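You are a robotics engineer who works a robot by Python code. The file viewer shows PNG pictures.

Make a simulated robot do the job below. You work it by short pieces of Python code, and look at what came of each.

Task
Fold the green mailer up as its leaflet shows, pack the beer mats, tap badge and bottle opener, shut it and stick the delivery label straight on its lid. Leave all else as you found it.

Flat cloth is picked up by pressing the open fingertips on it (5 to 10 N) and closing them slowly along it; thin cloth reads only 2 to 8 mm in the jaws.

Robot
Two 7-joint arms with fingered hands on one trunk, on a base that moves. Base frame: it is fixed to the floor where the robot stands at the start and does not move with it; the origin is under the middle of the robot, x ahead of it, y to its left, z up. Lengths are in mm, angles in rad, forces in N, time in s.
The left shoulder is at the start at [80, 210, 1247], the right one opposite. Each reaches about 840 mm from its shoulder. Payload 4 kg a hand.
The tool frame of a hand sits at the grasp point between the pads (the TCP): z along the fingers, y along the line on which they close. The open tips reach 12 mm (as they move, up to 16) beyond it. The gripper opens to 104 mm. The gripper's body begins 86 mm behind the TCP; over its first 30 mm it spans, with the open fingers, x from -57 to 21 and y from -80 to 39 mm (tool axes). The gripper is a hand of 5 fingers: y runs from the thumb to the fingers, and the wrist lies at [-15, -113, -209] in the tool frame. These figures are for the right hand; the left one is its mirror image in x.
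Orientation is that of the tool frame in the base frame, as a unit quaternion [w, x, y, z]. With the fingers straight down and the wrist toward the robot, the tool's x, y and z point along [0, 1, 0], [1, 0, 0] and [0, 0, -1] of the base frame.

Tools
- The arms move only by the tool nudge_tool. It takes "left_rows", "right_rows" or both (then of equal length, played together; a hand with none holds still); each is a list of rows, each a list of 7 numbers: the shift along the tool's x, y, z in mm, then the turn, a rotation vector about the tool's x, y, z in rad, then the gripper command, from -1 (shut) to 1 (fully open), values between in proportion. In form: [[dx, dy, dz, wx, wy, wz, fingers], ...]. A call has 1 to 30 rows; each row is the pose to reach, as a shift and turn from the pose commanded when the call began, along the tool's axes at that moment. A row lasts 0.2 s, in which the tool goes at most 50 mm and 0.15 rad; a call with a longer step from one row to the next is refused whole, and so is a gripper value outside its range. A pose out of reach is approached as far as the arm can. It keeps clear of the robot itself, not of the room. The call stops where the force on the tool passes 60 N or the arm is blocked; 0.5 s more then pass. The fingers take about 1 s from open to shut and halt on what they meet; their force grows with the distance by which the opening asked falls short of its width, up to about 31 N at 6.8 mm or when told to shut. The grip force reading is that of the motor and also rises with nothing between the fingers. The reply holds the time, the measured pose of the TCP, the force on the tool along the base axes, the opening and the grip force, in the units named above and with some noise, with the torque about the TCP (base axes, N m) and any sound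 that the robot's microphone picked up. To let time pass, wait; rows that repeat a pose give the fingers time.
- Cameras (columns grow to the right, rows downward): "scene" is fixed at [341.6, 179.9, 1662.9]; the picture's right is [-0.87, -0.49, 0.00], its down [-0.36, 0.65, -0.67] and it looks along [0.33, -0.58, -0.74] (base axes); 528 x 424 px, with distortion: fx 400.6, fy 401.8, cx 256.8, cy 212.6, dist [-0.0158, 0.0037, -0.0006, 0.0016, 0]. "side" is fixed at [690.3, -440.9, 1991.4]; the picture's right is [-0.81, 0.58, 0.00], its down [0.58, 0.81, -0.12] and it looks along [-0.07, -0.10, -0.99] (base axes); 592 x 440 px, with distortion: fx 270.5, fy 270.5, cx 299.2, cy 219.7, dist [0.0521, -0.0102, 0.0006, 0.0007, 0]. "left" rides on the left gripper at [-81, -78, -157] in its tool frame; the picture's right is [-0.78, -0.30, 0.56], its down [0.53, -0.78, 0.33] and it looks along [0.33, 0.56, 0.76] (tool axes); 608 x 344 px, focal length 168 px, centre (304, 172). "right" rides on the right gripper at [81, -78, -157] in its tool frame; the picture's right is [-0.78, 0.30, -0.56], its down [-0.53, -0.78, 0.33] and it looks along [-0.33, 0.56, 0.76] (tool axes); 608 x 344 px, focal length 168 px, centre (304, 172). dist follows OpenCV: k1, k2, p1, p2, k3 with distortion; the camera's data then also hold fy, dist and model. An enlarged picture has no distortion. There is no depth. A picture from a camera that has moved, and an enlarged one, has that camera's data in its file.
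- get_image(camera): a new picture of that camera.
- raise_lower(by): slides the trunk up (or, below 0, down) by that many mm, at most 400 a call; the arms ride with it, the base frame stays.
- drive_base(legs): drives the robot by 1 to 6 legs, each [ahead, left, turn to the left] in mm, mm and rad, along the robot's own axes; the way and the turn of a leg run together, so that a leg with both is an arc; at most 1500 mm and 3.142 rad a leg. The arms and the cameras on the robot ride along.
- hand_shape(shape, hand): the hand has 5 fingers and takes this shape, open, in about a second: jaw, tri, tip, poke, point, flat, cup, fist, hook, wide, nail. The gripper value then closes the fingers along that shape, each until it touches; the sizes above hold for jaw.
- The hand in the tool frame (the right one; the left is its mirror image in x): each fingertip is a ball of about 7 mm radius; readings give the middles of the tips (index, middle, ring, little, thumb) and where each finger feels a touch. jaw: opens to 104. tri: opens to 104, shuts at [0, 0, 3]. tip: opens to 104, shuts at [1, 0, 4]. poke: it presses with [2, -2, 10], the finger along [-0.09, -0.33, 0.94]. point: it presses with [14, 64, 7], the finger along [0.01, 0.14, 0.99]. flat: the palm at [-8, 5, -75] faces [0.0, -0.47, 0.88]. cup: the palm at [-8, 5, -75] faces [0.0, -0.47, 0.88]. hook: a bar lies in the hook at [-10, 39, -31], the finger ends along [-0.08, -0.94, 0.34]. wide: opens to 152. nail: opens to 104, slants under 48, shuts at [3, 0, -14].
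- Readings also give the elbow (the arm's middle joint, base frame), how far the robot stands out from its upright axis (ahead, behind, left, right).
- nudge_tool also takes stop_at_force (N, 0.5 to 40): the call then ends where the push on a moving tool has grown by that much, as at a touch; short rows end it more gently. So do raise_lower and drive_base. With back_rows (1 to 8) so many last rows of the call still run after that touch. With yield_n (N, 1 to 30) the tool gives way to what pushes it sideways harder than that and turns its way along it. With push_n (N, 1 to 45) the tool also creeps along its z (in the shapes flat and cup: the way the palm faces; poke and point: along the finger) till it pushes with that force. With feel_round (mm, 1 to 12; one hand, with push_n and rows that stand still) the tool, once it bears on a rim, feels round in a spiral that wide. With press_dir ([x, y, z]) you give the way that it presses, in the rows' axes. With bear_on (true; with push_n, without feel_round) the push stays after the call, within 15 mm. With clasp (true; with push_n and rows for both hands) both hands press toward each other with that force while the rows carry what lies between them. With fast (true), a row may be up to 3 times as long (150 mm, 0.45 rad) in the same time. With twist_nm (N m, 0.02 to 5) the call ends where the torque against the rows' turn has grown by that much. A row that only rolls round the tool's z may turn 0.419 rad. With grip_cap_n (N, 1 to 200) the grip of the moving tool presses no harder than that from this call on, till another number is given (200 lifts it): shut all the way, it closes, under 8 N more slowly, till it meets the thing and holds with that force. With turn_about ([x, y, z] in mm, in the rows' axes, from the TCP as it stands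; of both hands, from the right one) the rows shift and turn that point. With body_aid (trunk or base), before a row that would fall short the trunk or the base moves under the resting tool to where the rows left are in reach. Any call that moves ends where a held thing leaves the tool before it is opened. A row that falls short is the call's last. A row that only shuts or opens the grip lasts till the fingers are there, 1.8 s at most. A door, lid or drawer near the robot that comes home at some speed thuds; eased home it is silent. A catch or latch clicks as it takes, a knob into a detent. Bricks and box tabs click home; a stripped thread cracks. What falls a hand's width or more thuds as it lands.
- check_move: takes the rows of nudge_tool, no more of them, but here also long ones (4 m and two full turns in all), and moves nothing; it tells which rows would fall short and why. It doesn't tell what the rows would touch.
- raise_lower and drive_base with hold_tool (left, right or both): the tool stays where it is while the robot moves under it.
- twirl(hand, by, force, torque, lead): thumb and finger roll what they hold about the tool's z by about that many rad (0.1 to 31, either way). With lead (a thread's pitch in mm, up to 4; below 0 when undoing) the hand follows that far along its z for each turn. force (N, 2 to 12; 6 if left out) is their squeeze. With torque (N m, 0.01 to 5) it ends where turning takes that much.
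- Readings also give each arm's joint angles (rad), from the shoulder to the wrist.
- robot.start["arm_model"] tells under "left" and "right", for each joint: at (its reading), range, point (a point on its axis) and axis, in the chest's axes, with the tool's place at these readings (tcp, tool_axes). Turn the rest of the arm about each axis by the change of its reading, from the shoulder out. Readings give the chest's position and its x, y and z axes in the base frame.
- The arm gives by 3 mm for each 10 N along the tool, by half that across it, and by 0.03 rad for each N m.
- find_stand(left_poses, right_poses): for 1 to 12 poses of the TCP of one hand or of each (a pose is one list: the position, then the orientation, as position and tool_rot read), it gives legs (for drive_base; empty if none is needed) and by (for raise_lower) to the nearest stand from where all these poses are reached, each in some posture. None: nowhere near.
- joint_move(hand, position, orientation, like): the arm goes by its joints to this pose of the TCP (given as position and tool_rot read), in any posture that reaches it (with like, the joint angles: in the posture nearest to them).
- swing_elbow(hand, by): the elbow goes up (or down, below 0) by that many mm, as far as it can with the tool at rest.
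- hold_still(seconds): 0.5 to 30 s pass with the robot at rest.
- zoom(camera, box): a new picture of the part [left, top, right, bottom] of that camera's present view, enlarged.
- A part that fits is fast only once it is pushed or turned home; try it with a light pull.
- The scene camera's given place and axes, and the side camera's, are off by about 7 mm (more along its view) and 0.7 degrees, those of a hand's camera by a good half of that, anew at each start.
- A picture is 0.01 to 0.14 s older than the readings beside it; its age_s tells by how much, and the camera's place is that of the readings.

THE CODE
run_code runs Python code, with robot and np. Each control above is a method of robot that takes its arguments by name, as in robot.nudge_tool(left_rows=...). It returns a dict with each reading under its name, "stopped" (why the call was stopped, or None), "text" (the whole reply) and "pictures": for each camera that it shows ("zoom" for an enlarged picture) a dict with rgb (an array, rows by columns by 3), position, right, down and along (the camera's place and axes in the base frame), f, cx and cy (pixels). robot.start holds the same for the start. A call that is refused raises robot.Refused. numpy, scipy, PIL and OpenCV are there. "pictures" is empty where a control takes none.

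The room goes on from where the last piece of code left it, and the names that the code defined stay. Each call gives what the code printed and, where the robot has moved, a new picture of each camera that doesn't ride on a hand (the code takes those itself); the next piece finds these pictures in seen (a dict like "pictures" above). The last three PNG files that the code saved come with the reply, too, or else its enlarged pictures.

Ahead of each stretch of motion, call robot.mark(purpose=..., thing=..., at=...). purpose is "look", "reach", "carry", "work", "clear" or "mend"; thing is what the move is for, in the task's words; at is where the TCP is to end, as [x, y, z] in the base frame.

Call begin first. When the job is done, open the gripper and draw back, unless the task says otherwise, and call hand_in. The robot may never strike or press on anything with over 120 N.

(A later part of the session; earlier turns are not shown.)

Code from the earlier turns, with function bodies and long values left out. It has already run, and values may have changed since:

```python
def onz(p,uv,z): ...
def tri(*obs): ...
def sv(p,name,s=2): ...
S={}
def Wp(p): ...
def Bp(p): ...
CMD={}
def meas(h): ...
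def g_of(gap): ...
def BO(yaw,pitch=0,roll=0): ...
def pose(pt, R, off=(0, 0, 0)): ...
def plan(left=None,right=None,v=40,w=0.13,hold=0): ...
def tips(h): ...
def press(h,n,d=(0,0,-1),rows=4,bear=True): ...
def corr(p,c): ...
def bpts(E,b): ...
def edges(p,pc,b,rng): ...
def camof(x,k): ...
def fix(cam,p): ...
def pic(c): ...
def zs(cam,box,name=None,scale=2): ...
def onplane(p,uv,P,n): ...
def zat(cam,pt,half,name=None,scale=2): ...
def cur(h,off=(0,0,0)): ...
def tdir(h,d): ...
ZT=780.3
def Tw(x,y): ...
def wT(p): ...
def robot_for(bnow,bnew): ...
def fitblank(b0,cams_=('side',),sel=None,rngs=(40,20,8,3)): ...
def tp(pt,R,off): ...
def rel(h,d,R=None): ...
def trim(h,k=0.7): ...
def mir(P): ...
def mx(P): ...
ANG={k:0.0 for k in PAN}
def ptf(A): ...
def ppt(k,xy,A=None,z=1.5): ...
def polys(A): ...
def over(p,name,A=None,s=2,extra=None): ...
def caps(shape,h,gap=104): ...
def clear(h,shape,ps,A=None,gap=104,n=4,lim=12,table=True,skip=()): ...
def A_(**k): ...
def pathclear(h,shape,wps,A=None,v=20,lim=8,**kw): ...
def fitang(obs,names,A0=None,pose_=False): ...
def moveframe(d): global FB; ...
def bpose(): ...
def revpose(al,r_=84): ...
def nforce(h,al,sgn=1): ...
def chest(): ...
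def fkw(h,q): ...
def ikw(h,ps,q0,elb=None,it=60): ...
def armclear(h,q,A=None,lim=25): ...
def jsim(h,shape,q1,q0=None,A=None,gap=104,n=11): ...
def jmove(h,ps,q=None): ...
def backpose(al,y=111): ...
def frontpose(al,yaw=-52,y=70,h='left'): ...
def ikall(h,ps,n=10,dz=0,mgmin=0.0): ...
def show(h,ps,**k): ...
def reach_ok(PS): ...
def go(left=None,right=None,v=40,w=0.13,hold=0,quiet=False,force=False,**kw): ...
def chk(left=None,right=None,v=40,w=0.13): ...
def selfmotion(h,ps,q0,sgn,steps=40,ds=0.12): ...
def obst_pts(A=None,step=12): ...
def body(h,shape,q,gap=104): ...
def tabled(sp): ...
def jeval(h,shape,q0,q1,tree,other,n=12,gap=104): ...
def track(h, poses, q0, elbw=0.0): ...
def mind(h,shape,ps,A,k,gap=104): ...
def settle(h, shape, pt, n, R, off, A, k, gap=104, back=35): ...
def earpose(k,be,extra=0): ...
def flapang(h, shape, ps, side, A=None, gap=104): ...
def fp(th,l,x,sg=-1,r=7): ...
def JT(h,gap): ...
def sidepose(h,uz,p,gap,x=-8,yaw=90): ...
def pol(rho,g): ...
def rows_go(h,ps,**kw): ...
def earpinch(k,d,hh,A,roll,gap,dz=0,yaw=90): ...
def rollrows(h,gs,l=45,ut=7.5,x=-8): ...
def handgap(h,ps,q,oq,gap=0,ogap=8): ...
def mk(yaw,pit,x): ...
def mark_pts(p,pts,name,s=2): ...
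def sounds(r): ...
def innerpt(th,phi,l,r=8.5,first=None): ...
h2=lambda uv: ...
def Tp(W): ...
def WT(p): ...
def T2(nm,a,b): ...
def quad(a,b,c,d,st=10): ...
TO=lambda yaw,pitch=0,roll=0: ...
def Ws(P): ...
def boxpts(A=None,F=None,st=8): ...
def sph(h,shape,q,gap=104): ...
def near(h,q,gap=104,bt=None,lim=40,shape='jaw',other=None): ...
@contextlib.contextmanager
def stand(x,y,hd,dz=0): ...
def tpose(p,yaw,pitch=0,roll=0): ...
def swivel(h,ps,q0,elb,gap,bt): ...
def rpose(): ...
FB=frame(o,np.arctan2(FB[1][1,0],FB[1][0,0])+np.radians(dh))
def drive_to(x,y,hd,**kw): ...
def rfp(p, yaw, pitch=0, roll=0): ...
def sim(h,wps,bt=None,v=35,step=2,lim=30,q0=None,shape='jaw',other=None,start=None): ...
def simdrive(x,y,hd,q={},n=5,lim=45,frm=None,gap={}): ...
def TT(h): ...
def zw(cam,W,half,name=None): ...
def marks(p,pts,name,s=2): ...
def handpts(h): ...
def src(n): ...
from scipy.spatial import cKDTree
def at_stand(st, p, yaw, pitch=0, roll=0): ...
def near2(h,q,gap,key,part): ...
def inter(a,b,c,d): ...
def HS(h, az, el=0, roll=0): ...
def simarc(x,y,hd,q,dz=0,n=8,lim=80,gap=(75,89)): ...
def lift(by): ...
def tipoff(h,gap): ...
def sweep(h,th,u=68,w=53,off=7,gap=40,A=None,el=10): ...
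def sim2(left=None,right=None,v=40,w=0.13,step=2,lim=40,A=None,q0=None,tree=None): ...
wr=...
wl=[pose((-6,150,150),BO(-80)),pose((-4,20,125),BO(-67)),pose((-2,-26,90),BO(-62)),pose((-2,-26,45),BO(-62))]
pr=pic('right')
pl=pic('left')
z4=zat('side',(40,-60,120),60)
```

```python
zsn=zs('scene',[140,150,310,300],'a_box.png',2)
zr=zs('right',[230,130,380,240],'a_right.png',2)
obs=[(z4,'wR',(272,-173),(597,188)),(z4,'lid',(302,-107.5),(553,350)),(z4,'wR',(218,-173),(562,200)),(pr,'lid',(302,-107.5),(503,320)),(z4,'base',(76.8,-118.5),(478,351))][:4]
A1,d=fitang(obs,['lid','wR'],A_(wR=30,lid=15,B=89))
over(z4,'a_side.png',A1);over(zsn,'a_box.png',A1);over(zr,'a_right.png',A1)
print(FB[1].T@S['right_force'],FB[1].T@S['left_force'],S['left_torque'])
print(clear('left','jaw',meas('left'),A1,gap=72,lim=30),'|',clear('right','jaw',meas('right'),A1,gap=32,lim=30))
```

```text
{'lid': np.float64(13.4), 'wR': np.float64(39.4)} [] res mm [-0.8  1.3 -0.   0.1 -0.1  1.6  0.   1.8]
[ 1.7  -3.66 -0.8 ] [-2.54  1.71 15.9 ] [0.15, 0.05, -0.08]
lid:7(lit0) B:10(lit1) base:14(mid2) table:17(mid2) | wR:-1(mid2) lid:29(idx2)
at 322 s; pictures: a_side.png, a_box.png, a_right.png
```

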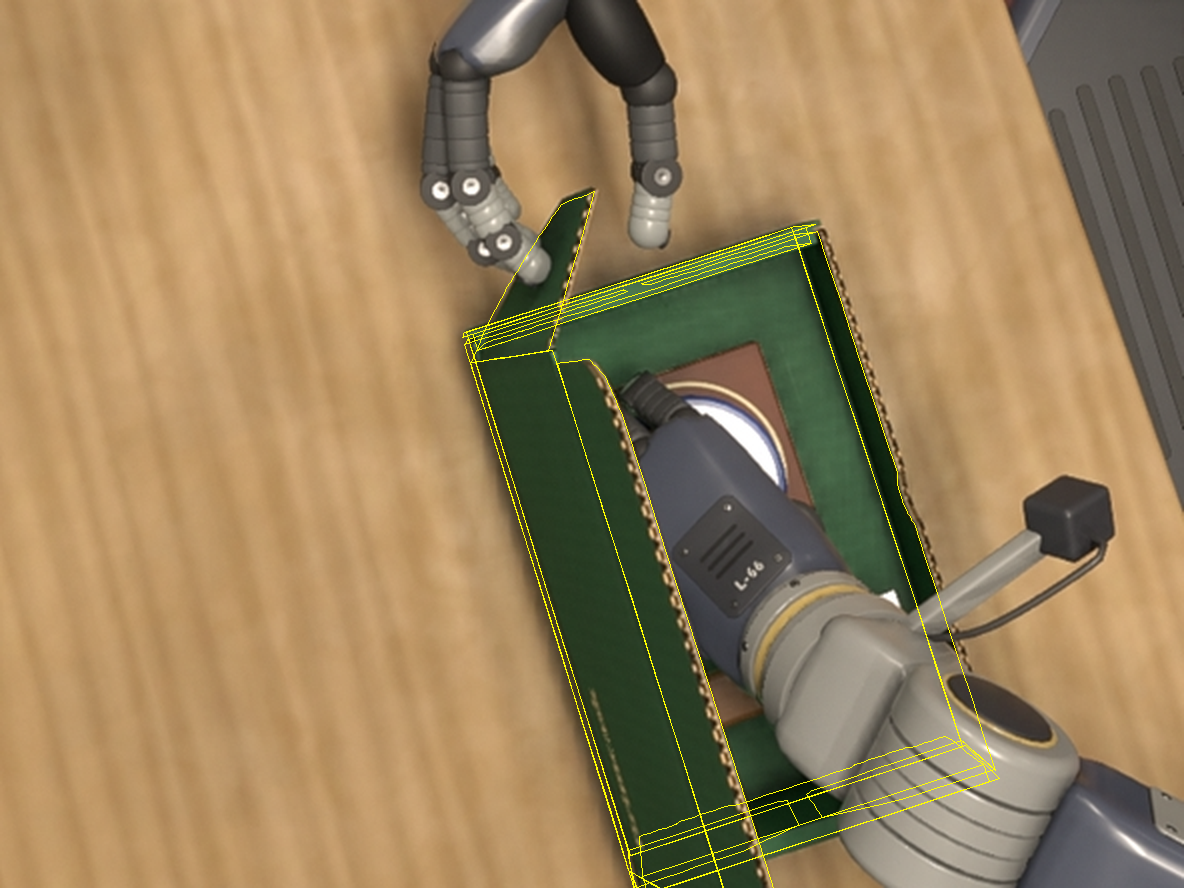

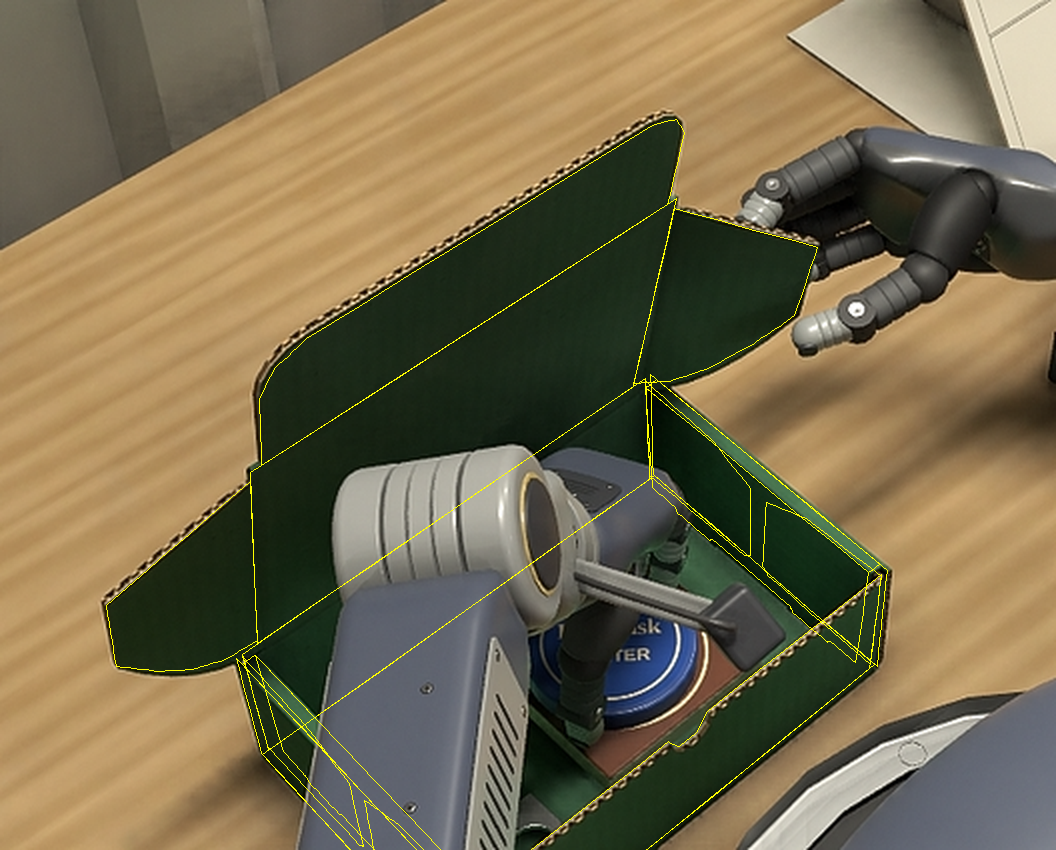

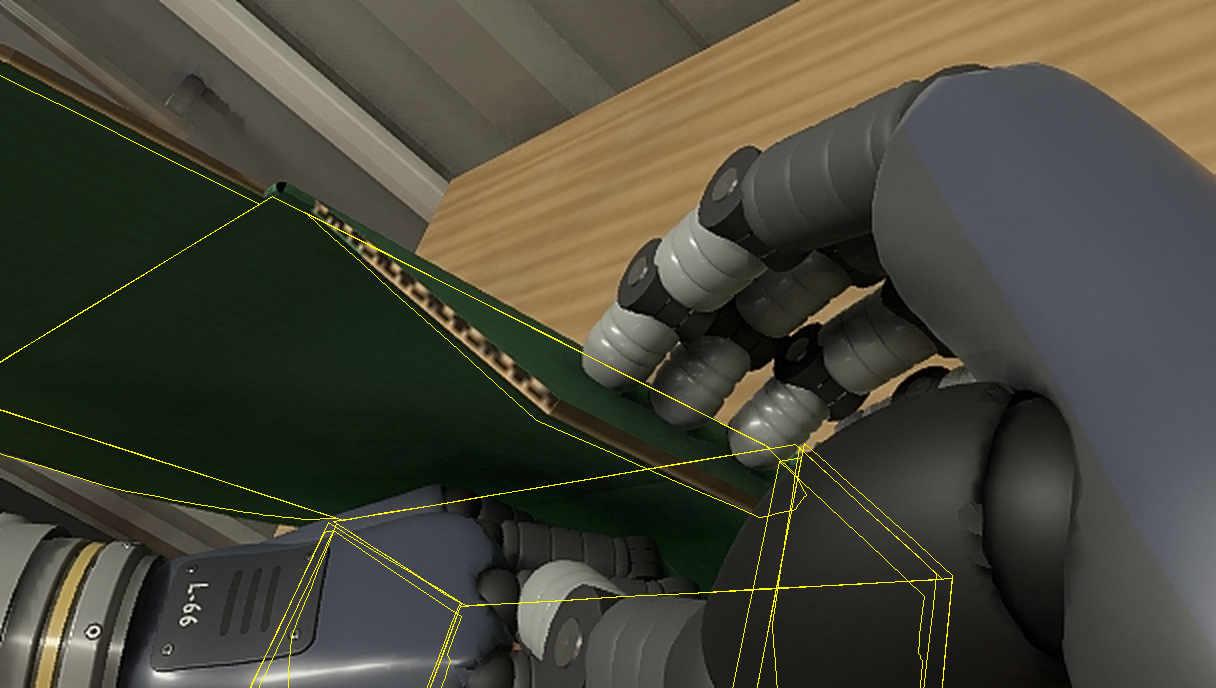

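```python
path=[sweep('right',60,u=72,w=42,gap=32,A=A_(B=89,lid=10)),sweep('right',78,u=70,w=43,gap=32,A=A_(B=89,lid=6)),sweep('right',95,u=69,w=45,gap=32,A=A_(B=88,lid=3))]
print([Bp(p[0]).round(0) for p in path])
r=go(right=path,v=10,stop_at_force=8)
A2=A_(B=88,lid=3,wR=95)
zsn=zs('scene',[140,150,310,300]);over(zsn,'a_box.png',A2)
z4=zat('side',(40,-60,120),60);over(z4,'a_side.png',A2)
print(tips('right').round(0))
```

```text
[array([  12., -137.,  154.]), array([   9., -123.,  154.]), array([  10., -108.,  156.])]
right B [   6.5 -109.1  156.8] err [-3.4 -1.1  0.4] rot err 0.007 F [-0.1 -3.8  0.1] gap 32.5 gf 0.1 elb [-447. -203.  196.]
  > left_still pressing with: 16
  > left_touch: [[-5.3, 41.1, 5.7], [8.4, 41.2, 6.1], [23.1, 34.1, 0.9], -, [-0.9, -40.3, 6.2]]
  > right_touch: [[10.5, 23.5, 11.7], -, -, -, -]
  > right joints allow a turn about the tool's z of: [3.316, -2.443]
[[  30. -110.  162.]
 [  29. -113.  145.]
 [  27. -119.  130.]
 [  28. -135.  118.]
 [ -16. -100.  156.]]
at 325 s; pictures: scene, side, a_box.png, a_side.png
```

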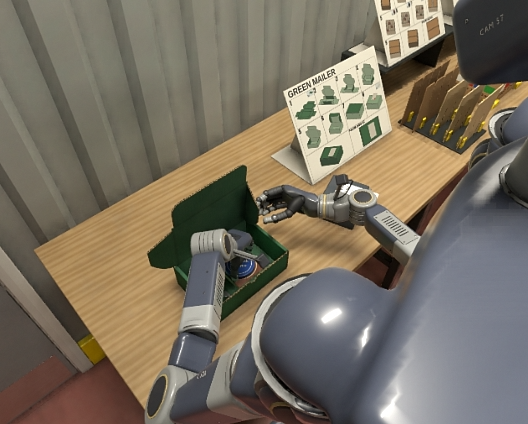

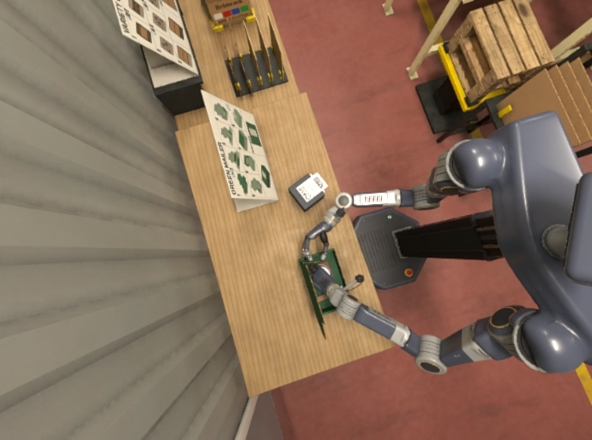

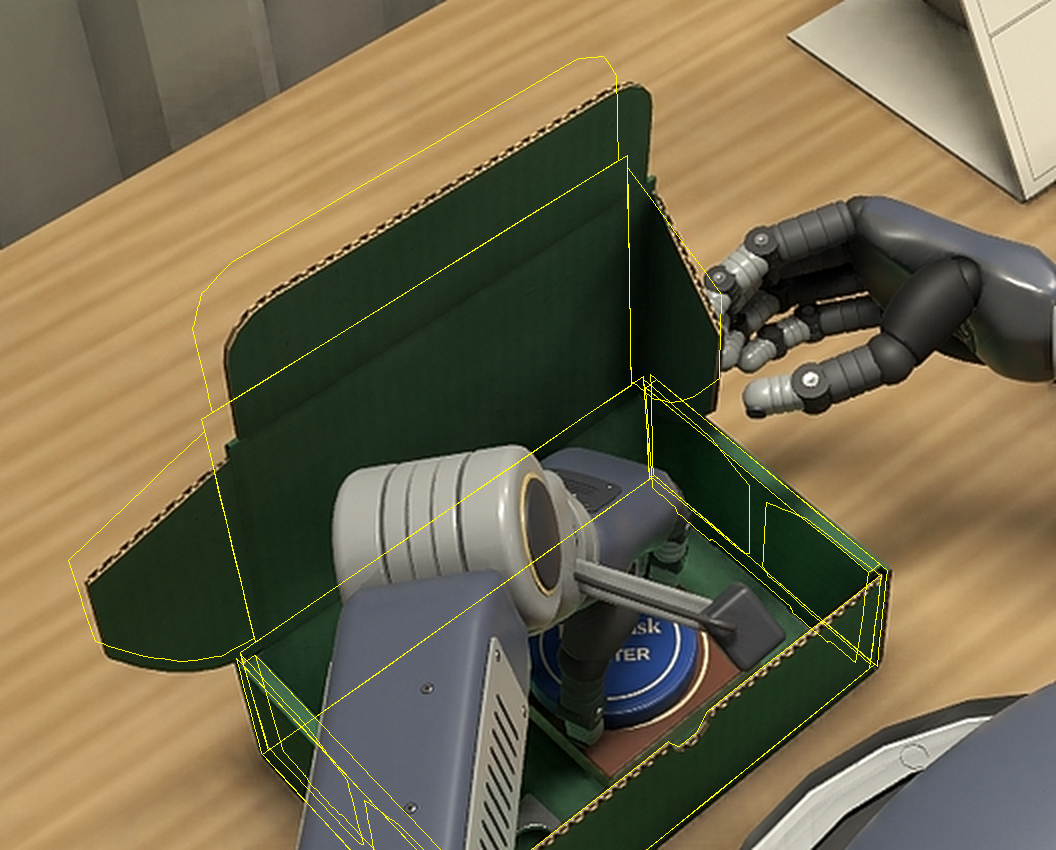

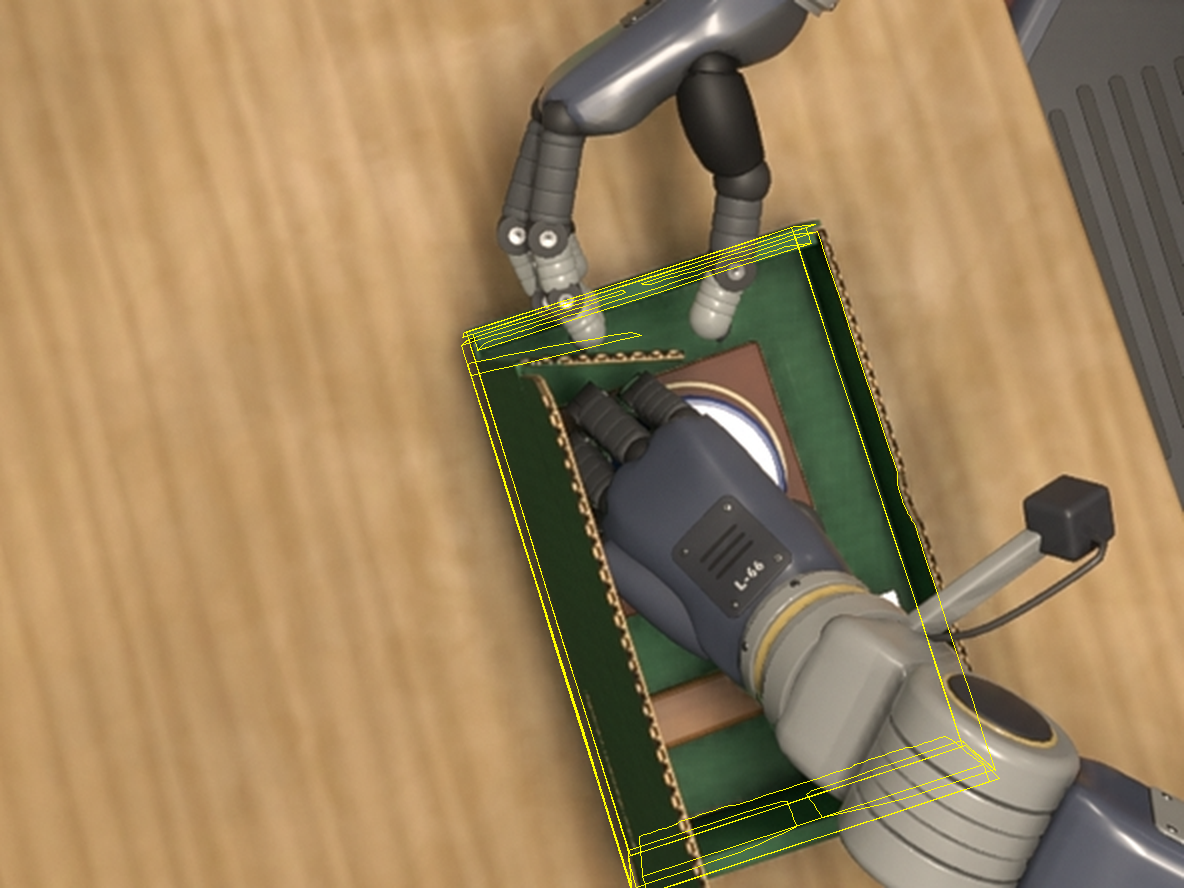

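```python
path=[sweep('right',112,u=69,w=46,gap=32,A=A_(B=88,lid=6)),sweep('right',122,u=69,w=48,gap=32,A=A_(B=88,lid=3)),sweep('right',131,u=69,w=50,gap=32,A=A_(B=88,lid=1))]
print([Bp(p[0]).round(0) for p in path])
r=go(right=path,v=10,stop_at_force=8)
A2=A_(B=88,lid=1,wR=131)
zsn=zs('scene',[140,150,310,300]);over(zsn,'a_box.png',A2)
z4=zat('side',(40,-60,120),60);over(z4,'a_side.png',A2)
print(tips('right').round(0))
```

```text
[array([  7., -92., 154.]), array([ 11., -81., 156.]), array([ 16., -72., 158.])]
right B [ 13.9 -72.8 157. ] err [-2.2 -0.9 -0.9] rot err 0.003 F [-1.  -3.5  0.2] gap 31.5 gf 0.1 elb [-485. -187.  209.]
  > left_still pressing with: 16
  > left_touch: [[-4.3, 40.2, 4.4], [8.3, 41.1, 5.9], [24.5, 33.9, 1.4], -, [-0.8, -40.6, 5.7]]
  > right_touch: [[10.3, 24.3, 13.1], -, -, -, -]
  > right joints allow a turn about the tool's z of: [0.0, 0.0]
[[  37.  -78.  163.]
 [  35.  -82.  146.]
 [  32.  -87.  130.]
 [  29. -103.  118.]
 [  -6.  -59.  156.]]
at 327 s; pictures: scene, side, a_box.png, a_side.png
```

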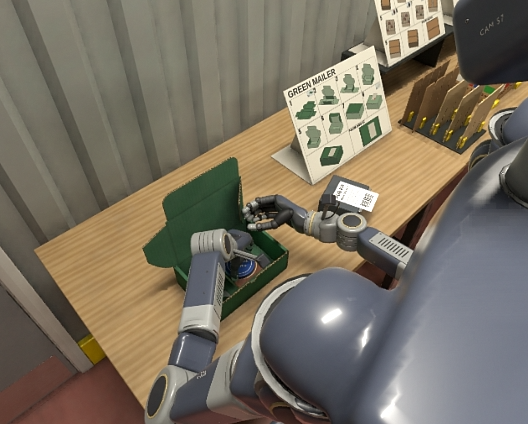

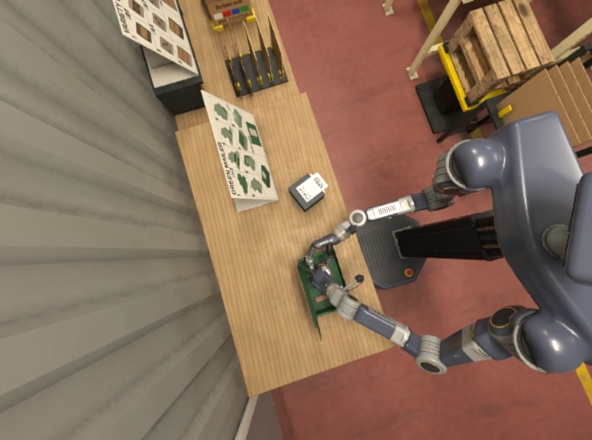

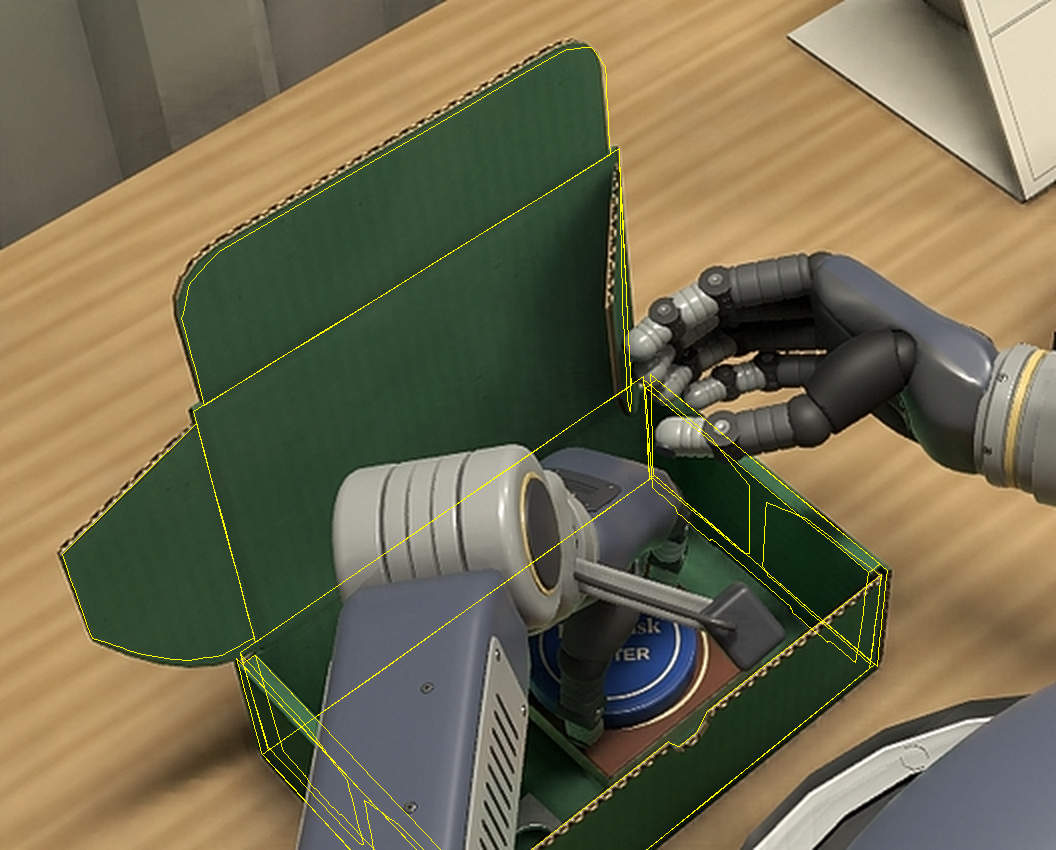

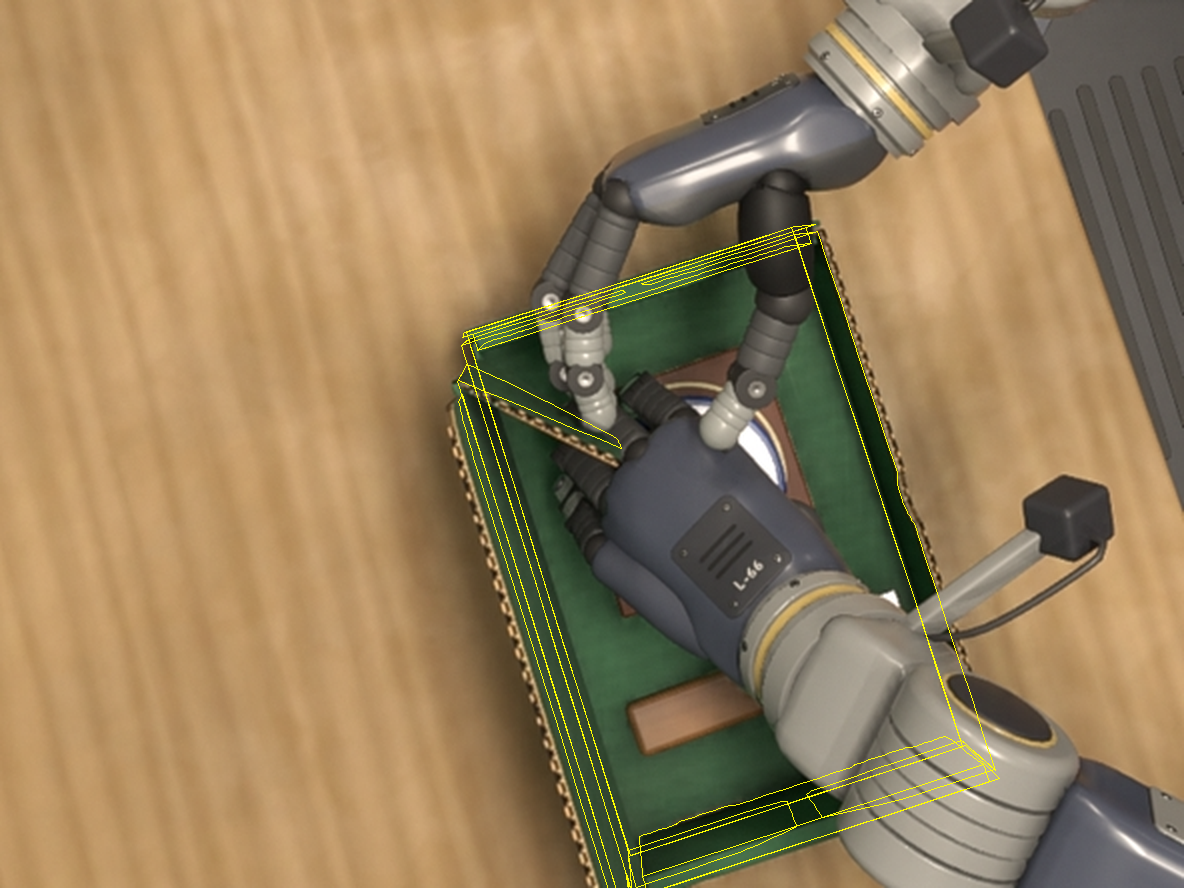

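```python
A1,d=fitang([(z4,'wR',(272,-173),(617,464)),(z4,'lid',(302,-107.5),(456,384))],['lid','wR'],A2)
robot.mark(purpose='clear',thing='right lid wing',at=[float(x) for x in Wp((-20,-135,162))])
path=[sweep('right',105,u=69,w=50,gap=32,A=A_(B=88,lid=1)),(Wp((-5,-122,160)),HS('right',75,18),g_of(32)),(Wp((-22,-135,162)),HS('right',72,25),g_of(20))]
r=go(right=path,v=18)
A2=A_(B=88,lid=1,wR=95)
zsn=zs('scene',[140,150,310,300]);over(zsn,'a_box.png',A2)
z4=zat('side',(40,-60,120),60);over(z4,'a_side.png',A2)
```

```text
{'lid': np.float64(0.8), 'wR': np.float64(136.1)} [] res mm [-1.2 -0.4  0.3 -0.9]
right B [ -25.  -132.9  162.5] err [-3.   2.1  0.5] rot err 0.004 F [ 0.3 -0.1 -0.3] gap 19.4 gf 0.1 elb [-475. -183.  206.]
  > left_still pressing with: 16
  > left_touch: [[-3.9, 40.5, 5.6], [9.0, 41.3, 5.8], [24.0, 34.0, 1.6], -, [-0.6, -41.8, 5.5]]
  > right joints allow a turn about the tool's z of: [2.618, -2.967]
at 329 s; pictures: scene, side, a_box.png, a_side.png
```

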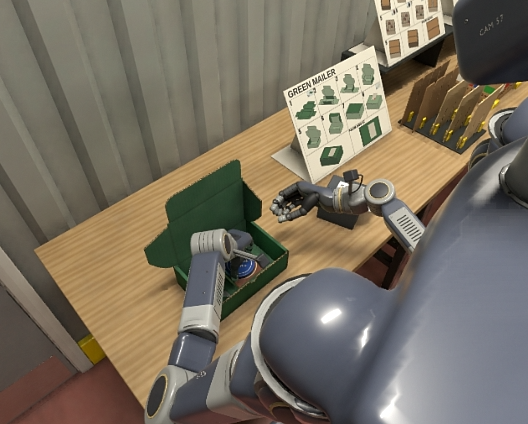

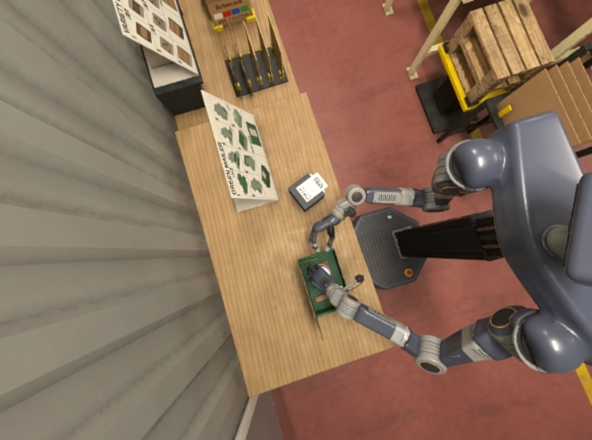

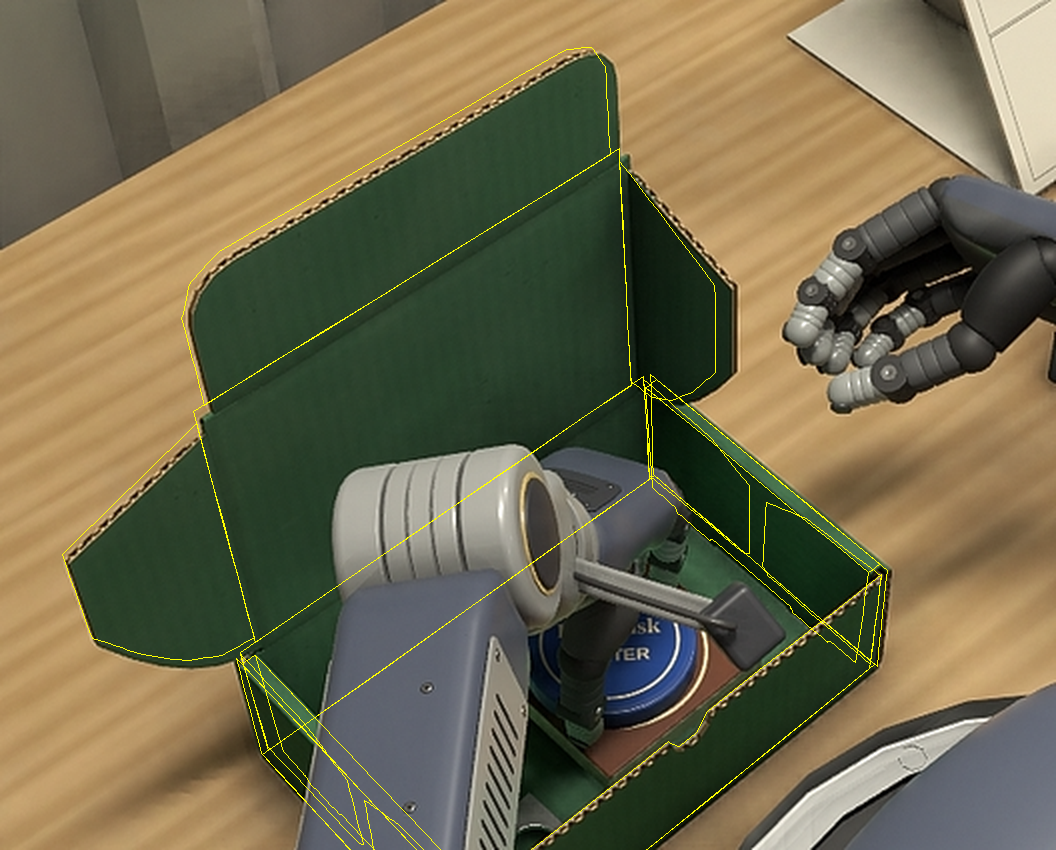

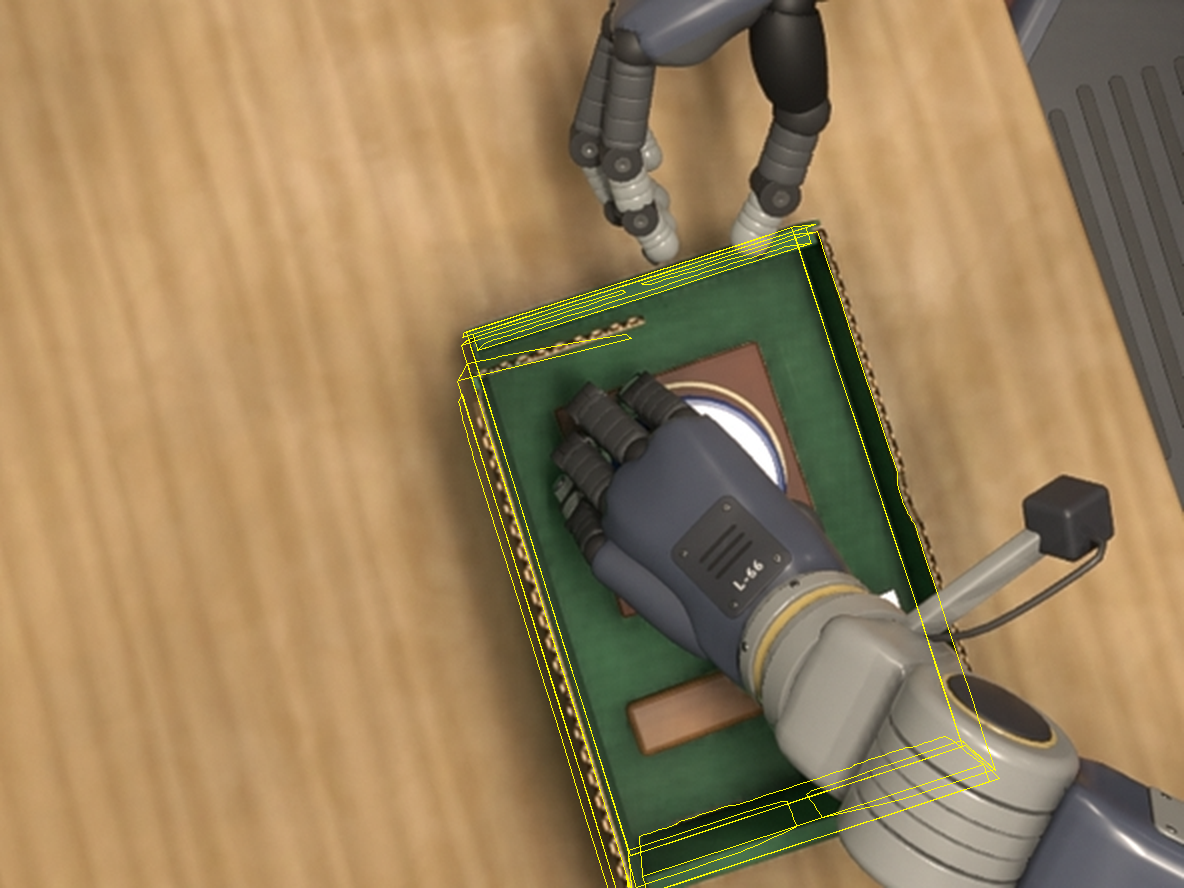

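```python
A1,d=fitang([(z4,'wR',(272,-173),(645,321)),(z4,'wR',(295,-107.5),(481,373)),(zsn,'wR',(272,-173),(736,288)),(zsn,'wR',(218,-173),(737,369)),(zsn,'lid',(302,-107.5),(627,156)),(zsn,'lid',(302,107.5),(204,418))],['lid','wR'],A2)
zr=zs('right',[250,120,400,290]);over(zr,'a_right.png',A1)
zq=zat('scene',(62,-110,95),22);over(zq,'a_box.png',A1);sv(zq,'a_box2.png',2)
```

```text
{'lid': np.float64(3.5), 'wR': np.float64(88.8)} [] res mm [-2.4 -2.  -2.3  0.7  0.1  0.3 -2.   1.4  1.   0.3 -0.2  1.4]
at 329 s; pictures: a_right.png, a_box.png, a_box2.png
```

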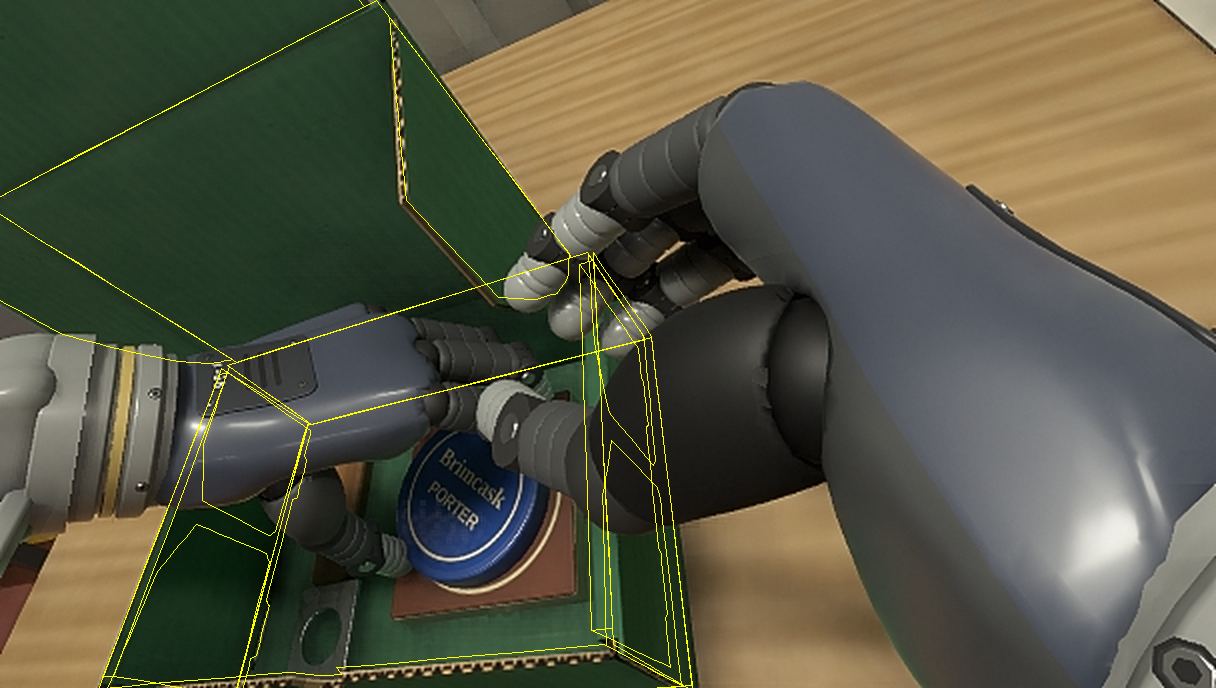

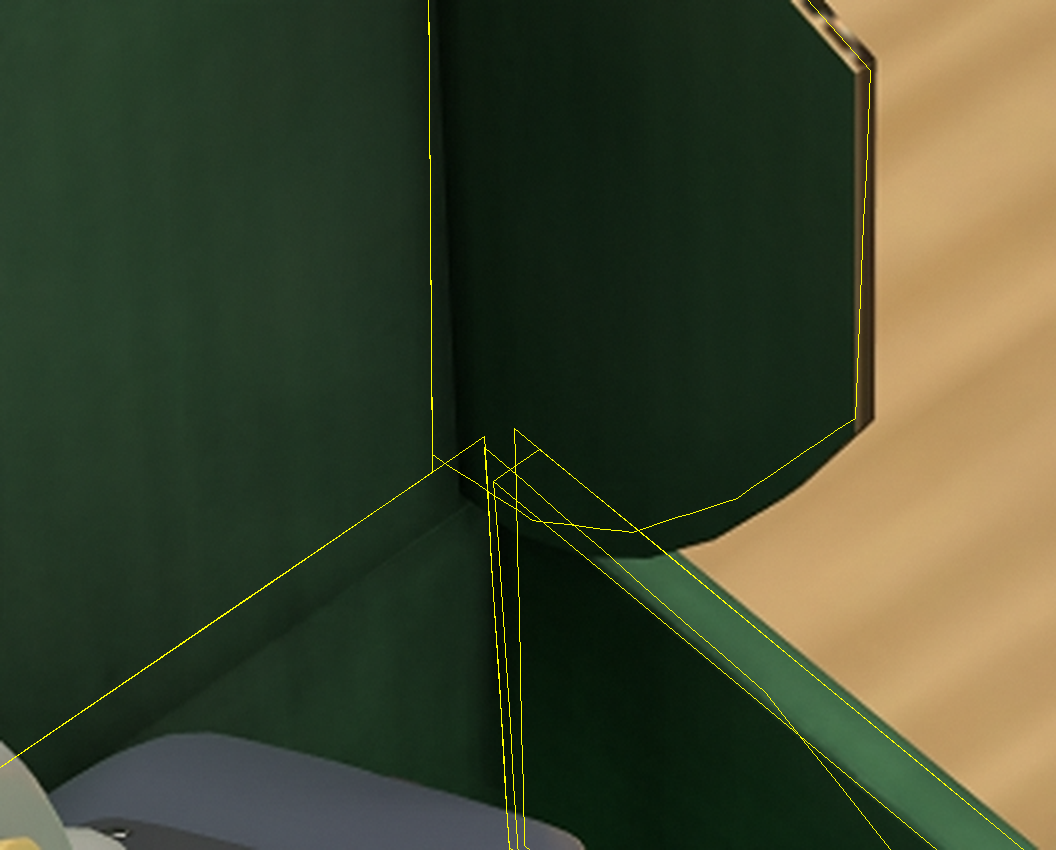

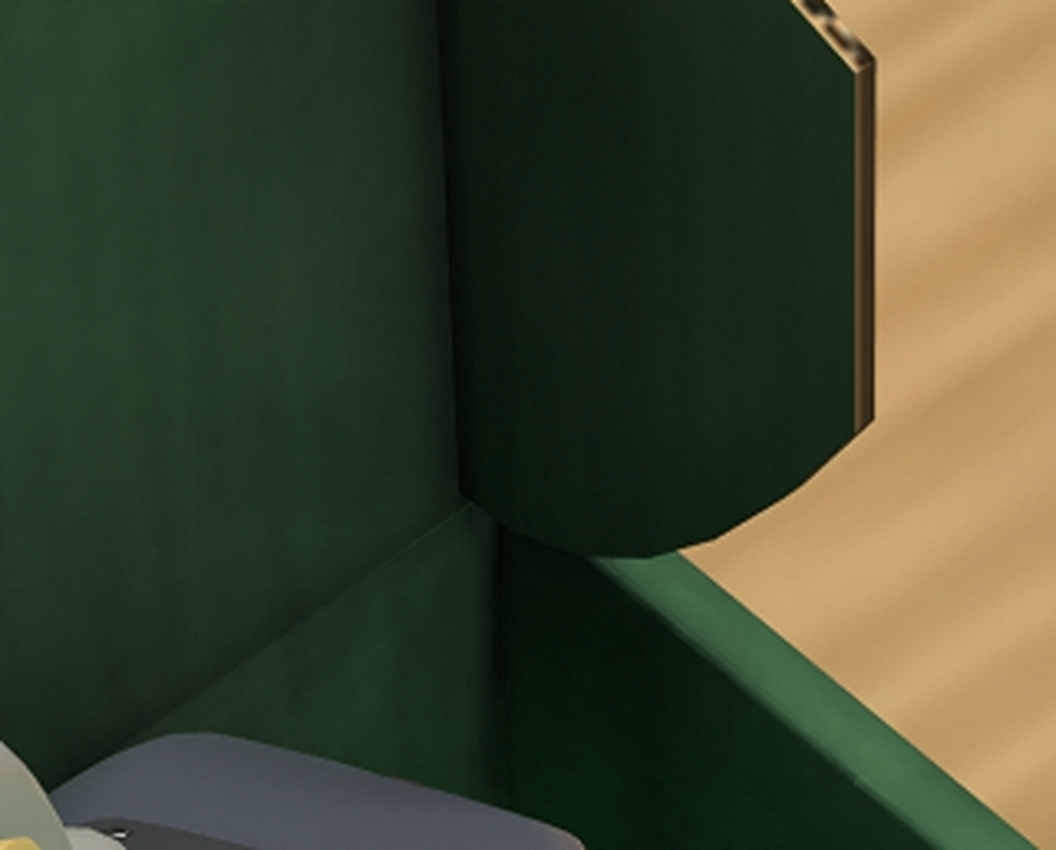

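```python
zq=zat('side',(45,-110,170),18);sv(zq,'a_side.png',2)
Sx=tri((zr,h2((395,25))),(z4,h2((481,373))),(zsn,h2((632,168))));Ex=tri((zr,h2((403,201))),(z4,h2((645,321))),(zsn,h2((735,287))))
print(Bp(Sx[0]).round(1),Sx[1],Bp(Ex[0]).round(1),Ex[1])
for a,zz in(((481,373),220),((645,321),197)): print(Bp(onz(z4,h2(a),ZT+zz)).round(1))
print(Bp(z4['position']).round(0))
```

```text
[  74.1 -108.2  218.3] [1.3, 1.1, 1.7] [   9.9 -107.6  196.3] [1.1, 1.4, 0.9]
[  73.3 -107.5  220. ]
[   9.3 -106.4  197. ]
[  61. -144. 1208.]
at 329 s; pictures: a_side.png
```

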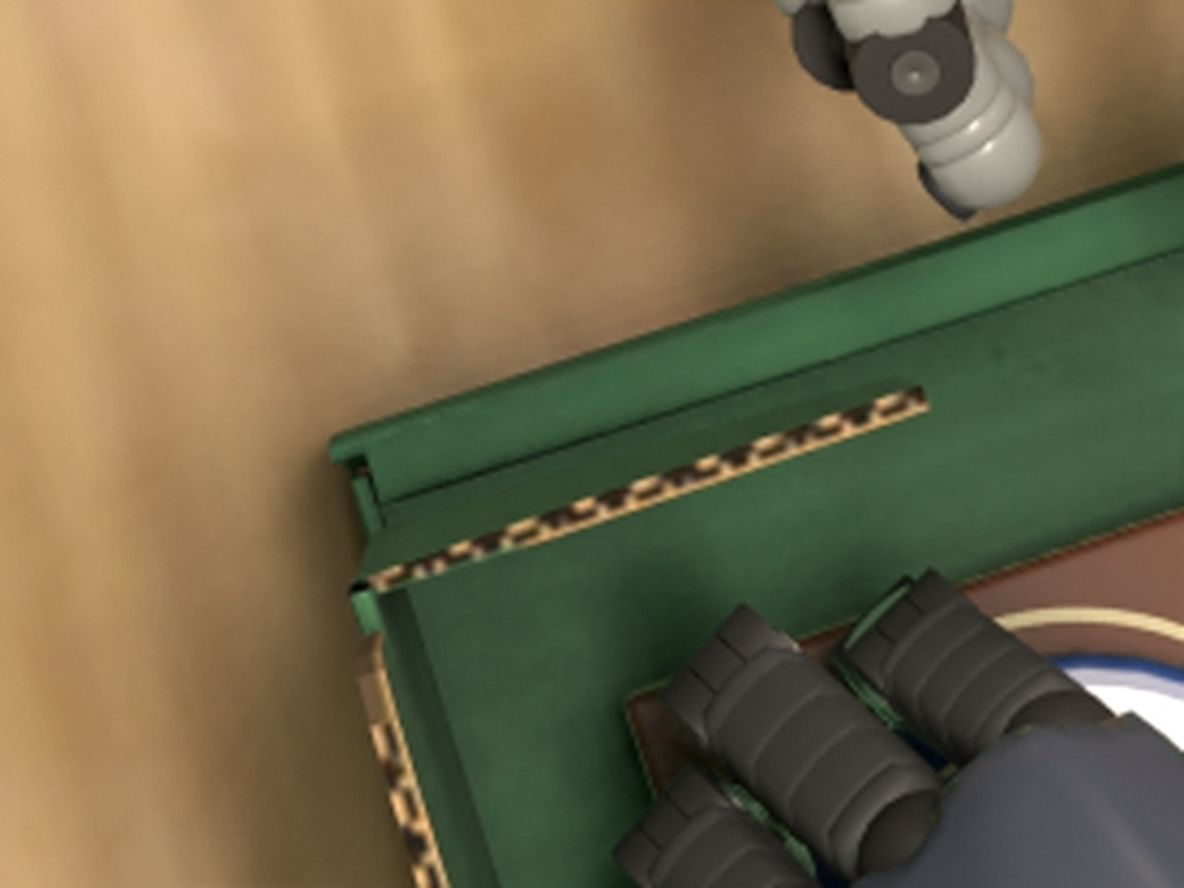

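```python
ANG.update(B=90.8,lid=0.7,wR=91);bt=cKDTree(boxpts())
s0=sweep('left',0,off=16,gap=32)
RL=CMD['left'][1]
wl=[pose((-3,-27,48),BO(-62))+(g_of(88),),pose((-12,-10,110),BO(-70))+(g_of(80),),pose((-20,140,160),BO(-90,15))+(g_of(60),),(Wp((5,232,168)),HS('left',-92,35),g_of(32)),(s0[0]+FB[1]@[-4,55,3],HS('left',-92,14)),s0]
wr=[(Wp((-40,-125,160)),HS('right',55,50),g_of(10)),pose((-25,-60,130),BO(35,10))+(-0.95,),pose((-8,-18,90),BO(30)),pose((-8,-18,52),BO(30))]
Q=sim2(wl,wr,v=40)
q=Q['left']
for th,ld,w in [(0,0,53),(20,8,50),(40,12,45),(60,10,44),(95,7,45),(112,5,46),(122,2,48),(131,0,50)]:
    A=A_(lid=ld,wL=th);ps=sweep('left',th,w=w,gap=32,A=A);q=track('left',[ps],q)[0][0]
    print(th,Bp(ps[0]).round(0),clear('left','jaw',ps,A,gap=32,lim=25),'|',near('left',q,32,None,60,other=sph('right','jaw',Q['right'],2)[0]),'| R:',clear('right','jaw',pose((-8,-18,39),BO(30)),A,gap=2,lim=25,table=False),q.round(1))
```

```text
0 L[ -3. -27.  44.] e0 m1.10 box:7(lit0) table:33(mid2) | R[ -25. -133.  162.] e0 m0.69 box:25(idx2) | 
2 L[-12.  -4. 112.] e0 m0.90 box:20(lit0) | R[ -31. -130.  161.] e0 m0.57 box:27(idx2) | 
4 L[-16.  71. 137.] e0 m0.74 box:30(palm) | R[ -38. -126.  160.] e0 m0.49 box:31(idx2) | 
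6 L[-20. 141. 160.] e0 m0.52 box:39(lit0) | R[ -39. -120.  158.] e0 m0.49 box:29(idx2) | 
8 L[-16. 155. 161.] e0 m0.54 box:25(lit1) | R[ -37. -111.  153.] e0 m0.51 box:25(idx2) | 
10 L[-12. 170. 163.] e0 m0.57 box:16(lit1) | R[ -35. -102.  149.] e0 m0.54 box:18(idx0) | 
12 L[ -8. 184. 164.] e0 m0.61 box:26(ring0) | R[-33. -93. 145.] e0 m0.57 box:13(idx0) | 
14 L[ -4. 198. 165.] e0 m0.60 box:40(ring2) | R[-31. -84. 141.] e0 m0.60 box:8(mid0) | 
16 L[ -0. 212. 166.] e0 m0.53  | R[-29. -75. 137.] e0 m0.64 box:0(ring0) | 
18 L[  4. 227. 168.] e0 m0.45  | R[-27. -67. 133.] e0 m0.68 box:-5(lit0) | 
20 L[ 31. 226. 164.] e0 m0.57  | R[-21. -50. 120.] e0 m0.76 box:12(palm) | 
22 L[ 66. 203. 159.] e0 m0.80 box:22(idx2) | R[ -8. -18.  80.] e0 m0.85 box:30(lit0) | 
23 L[ 69. 163. 157.] e0 m0.86 box:11(mid2) | R[ -8. -18.  52.] e0 m0.94 box:31(lit0) | 
0 [ 60. 163. 156.] wL:0(mid2) |  | R:  [ 1.   0.5 -0.9  1.   1.9 -1.2 -0.3]
20 [ 33. 160. 154.] wL:0(mid2) |  | R: lid:24(lit0) [ 1.2  0.4 -1.   1.1  1.8 -1.2 -0.3]
40 [ 16. 150. 150.] wL:0(mid2) |  | R: lid:20(lit0) wR:20(flange) [ 1.3  0.3 -1.   1.2  1.7 -1.2 -0.2]
60 [  7. 138. 149.] wL:0(idx2) |  | R: lid:22(lit0) wR:22(flange) [ 1.3  0.2 -1.   1.3  1.6 -1.2 -0.2]
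95 [ -1. 108. 149.] wL:-2(idx2) |  | R:  [ 1.3 -0.2 -0.8  1.5  1.4 -1.2 -0.2]
112 [  1.  92. 151.] wL:-3(idx2) |  | R:  [ 1.3 -0.3 -0.7  1.6  1.3 -1.  -0.3]
122 [  6.  81. 154.] wL:-2(idx2) | other:52(th2) | R:  [ 1.3 -0.4 -0.8  1.6  1.3 -1.  -0.3]
131 [ 10.  72. 156.] wL:-2(idx2) | other:41(th2) | R:  [ 1.3 -0.5 -0.8  1.7  1.3 -0.9 -0.3]
at 329 s; pictures: none, as the robot has not moved
```

```python
wl=[pose((-3,-27,48),BO(-62))+(g_of(88),),pose((-14,-10,110),BO(-70))+(g_of(80),),pose((-30,145,160),BO(-90,15))+(g_of(60),),(Wp((0,232,168)),HS('left',-92,35),g_of(32)),(s0[0]+FB[1]@[-4,55,3],HS('left',-92,14)),s0]
wr=[(Wp((-60,-110,158)),HS('right',55,45),g_of(10)),pose((-50,-35,135),BO(32,12))+(-0.95,),pose((-10,-18,85),BO(30)),pose((-8,-18,52),BO(30))]
Q=sim2(wl,wr,v=40,step=1)
```

```text
0 L[ -3. -27.  44.] e0 m1.10 box:7(lit0) table:33(mid2) | R[ -29. -130.  161.] e0 m0.68 box:25(idx2) | 
1 L[ -8. -19.  78.] e0 m1.00 box:14(lit0) | R[ -37. -125.  160.] e0 m0.61 box:28(idx2) | 
2 L[-15.  -4. 112.] e0 m0.90 box:23(lit0) | R[ -44. -121.  160.] e0 m0.54 box:33(idx2) | 
3 L[-19.  34. 124.] e0 m0.84 box:30(lit0) | R[ -51. -116.  159.] e0 m0.49 box:39(idx2) | 
4 L[-22.  72. 136.] e0 m0.74 box:36(palm) | R[ -58. -111.  158.] e0 m0.46  | 
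5 L[-26. 109. 148.] e0 m0.62  | R[ -59. -106.  157.] e0 m0.46  | 
6 L[-30. 145. 160.] e0 m0.50  | R[ -59. -101.  155.] e0 m0.47  | 
7 L[-28. 152. 161.] e0 m0.52  | R[-58. -96. 154.] e0 m0.48  | 
8 L[-25. 159. 161.] e0 m0.53 box:35(lit1) | R[-57. -91. 152.] e0 m0.48  | 
9 L[-23. 166. 162.] e0 m0.55 box:29(lit1) | R[-57. -86. 151.] e0 m0.49 box:39(idx0) | 
10 L[-21. 172. 163.] e0 m0.56 box:25(lit1) | R[-56. -81. 149.] e0 m0.50 box:39(idx0) | 
11 L[-18. 179. 163.] e0 m0.58 box:26(lit1) | R[-56. -76. 148.] e0 m0.51 box:37(mid0) | 
12 L[-16. 186. 164.] e0 m0.60 box:34(ring0) | R[-55. -71. 146.] e0 m0.52 box:36(ring0) | 
13 L[-14. 193. 164.] e0 m0.61  | R[-54. -66. 145.] e0 m0.54 box:32(ring0) | 
14 L[-11. 200. 165.] e0 m0.57  | R[-54. -61. 143.] e0 m0.55 box:31(lit0) | 
15 L[ -9. 206. 166.] e0 m0.53  | R[-53. -56. 142.] e0 m0.56 box:26(lit0) | 
16 L[ -7. 213. 166.] e0 m0.49  | R[-52. -51. 140.] e0 m0.57 box:24(lit0) | 
17 L[ -4. 220. 167.] e0 m0.46  | R[-52. -47. 139.] e0 m0.59 box:25(lit0) | 
18 L[ -2. 227. 168.] e0 m0.42  | R[-51. -42. 137.] e0 m0.60 box:30(lit0) | 
19 L[  5. 231. 167.] e0 m0.42  | R[-50. -37. 135.] e0 m0.62 box:36(lit0) | 
20 L[ 28. 226. 164.] e0 m0.56  | R[-39. -30. 121.] e0 m0.71 box:34(palm) | 
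21 L[ 51. 221. 161.] e0 m0.70 box:36(idx2) | R[-23. -23. 101.] e0 m0.84 box:33(palm) | 
22 L[ 66. 203. 159.] e0 m0.80 box:22(idx2) | R[-10. -18.  79.] e0 m0.86 box:32(lit0) | 
23 L[ 69. 163. 157.] e0 m0.86 box:11(mid2) | R[ -8. -18.  52.] e0 m0.95 box:31(lit0) |
at 329 s; pictures: none, as the robot has not moved
```

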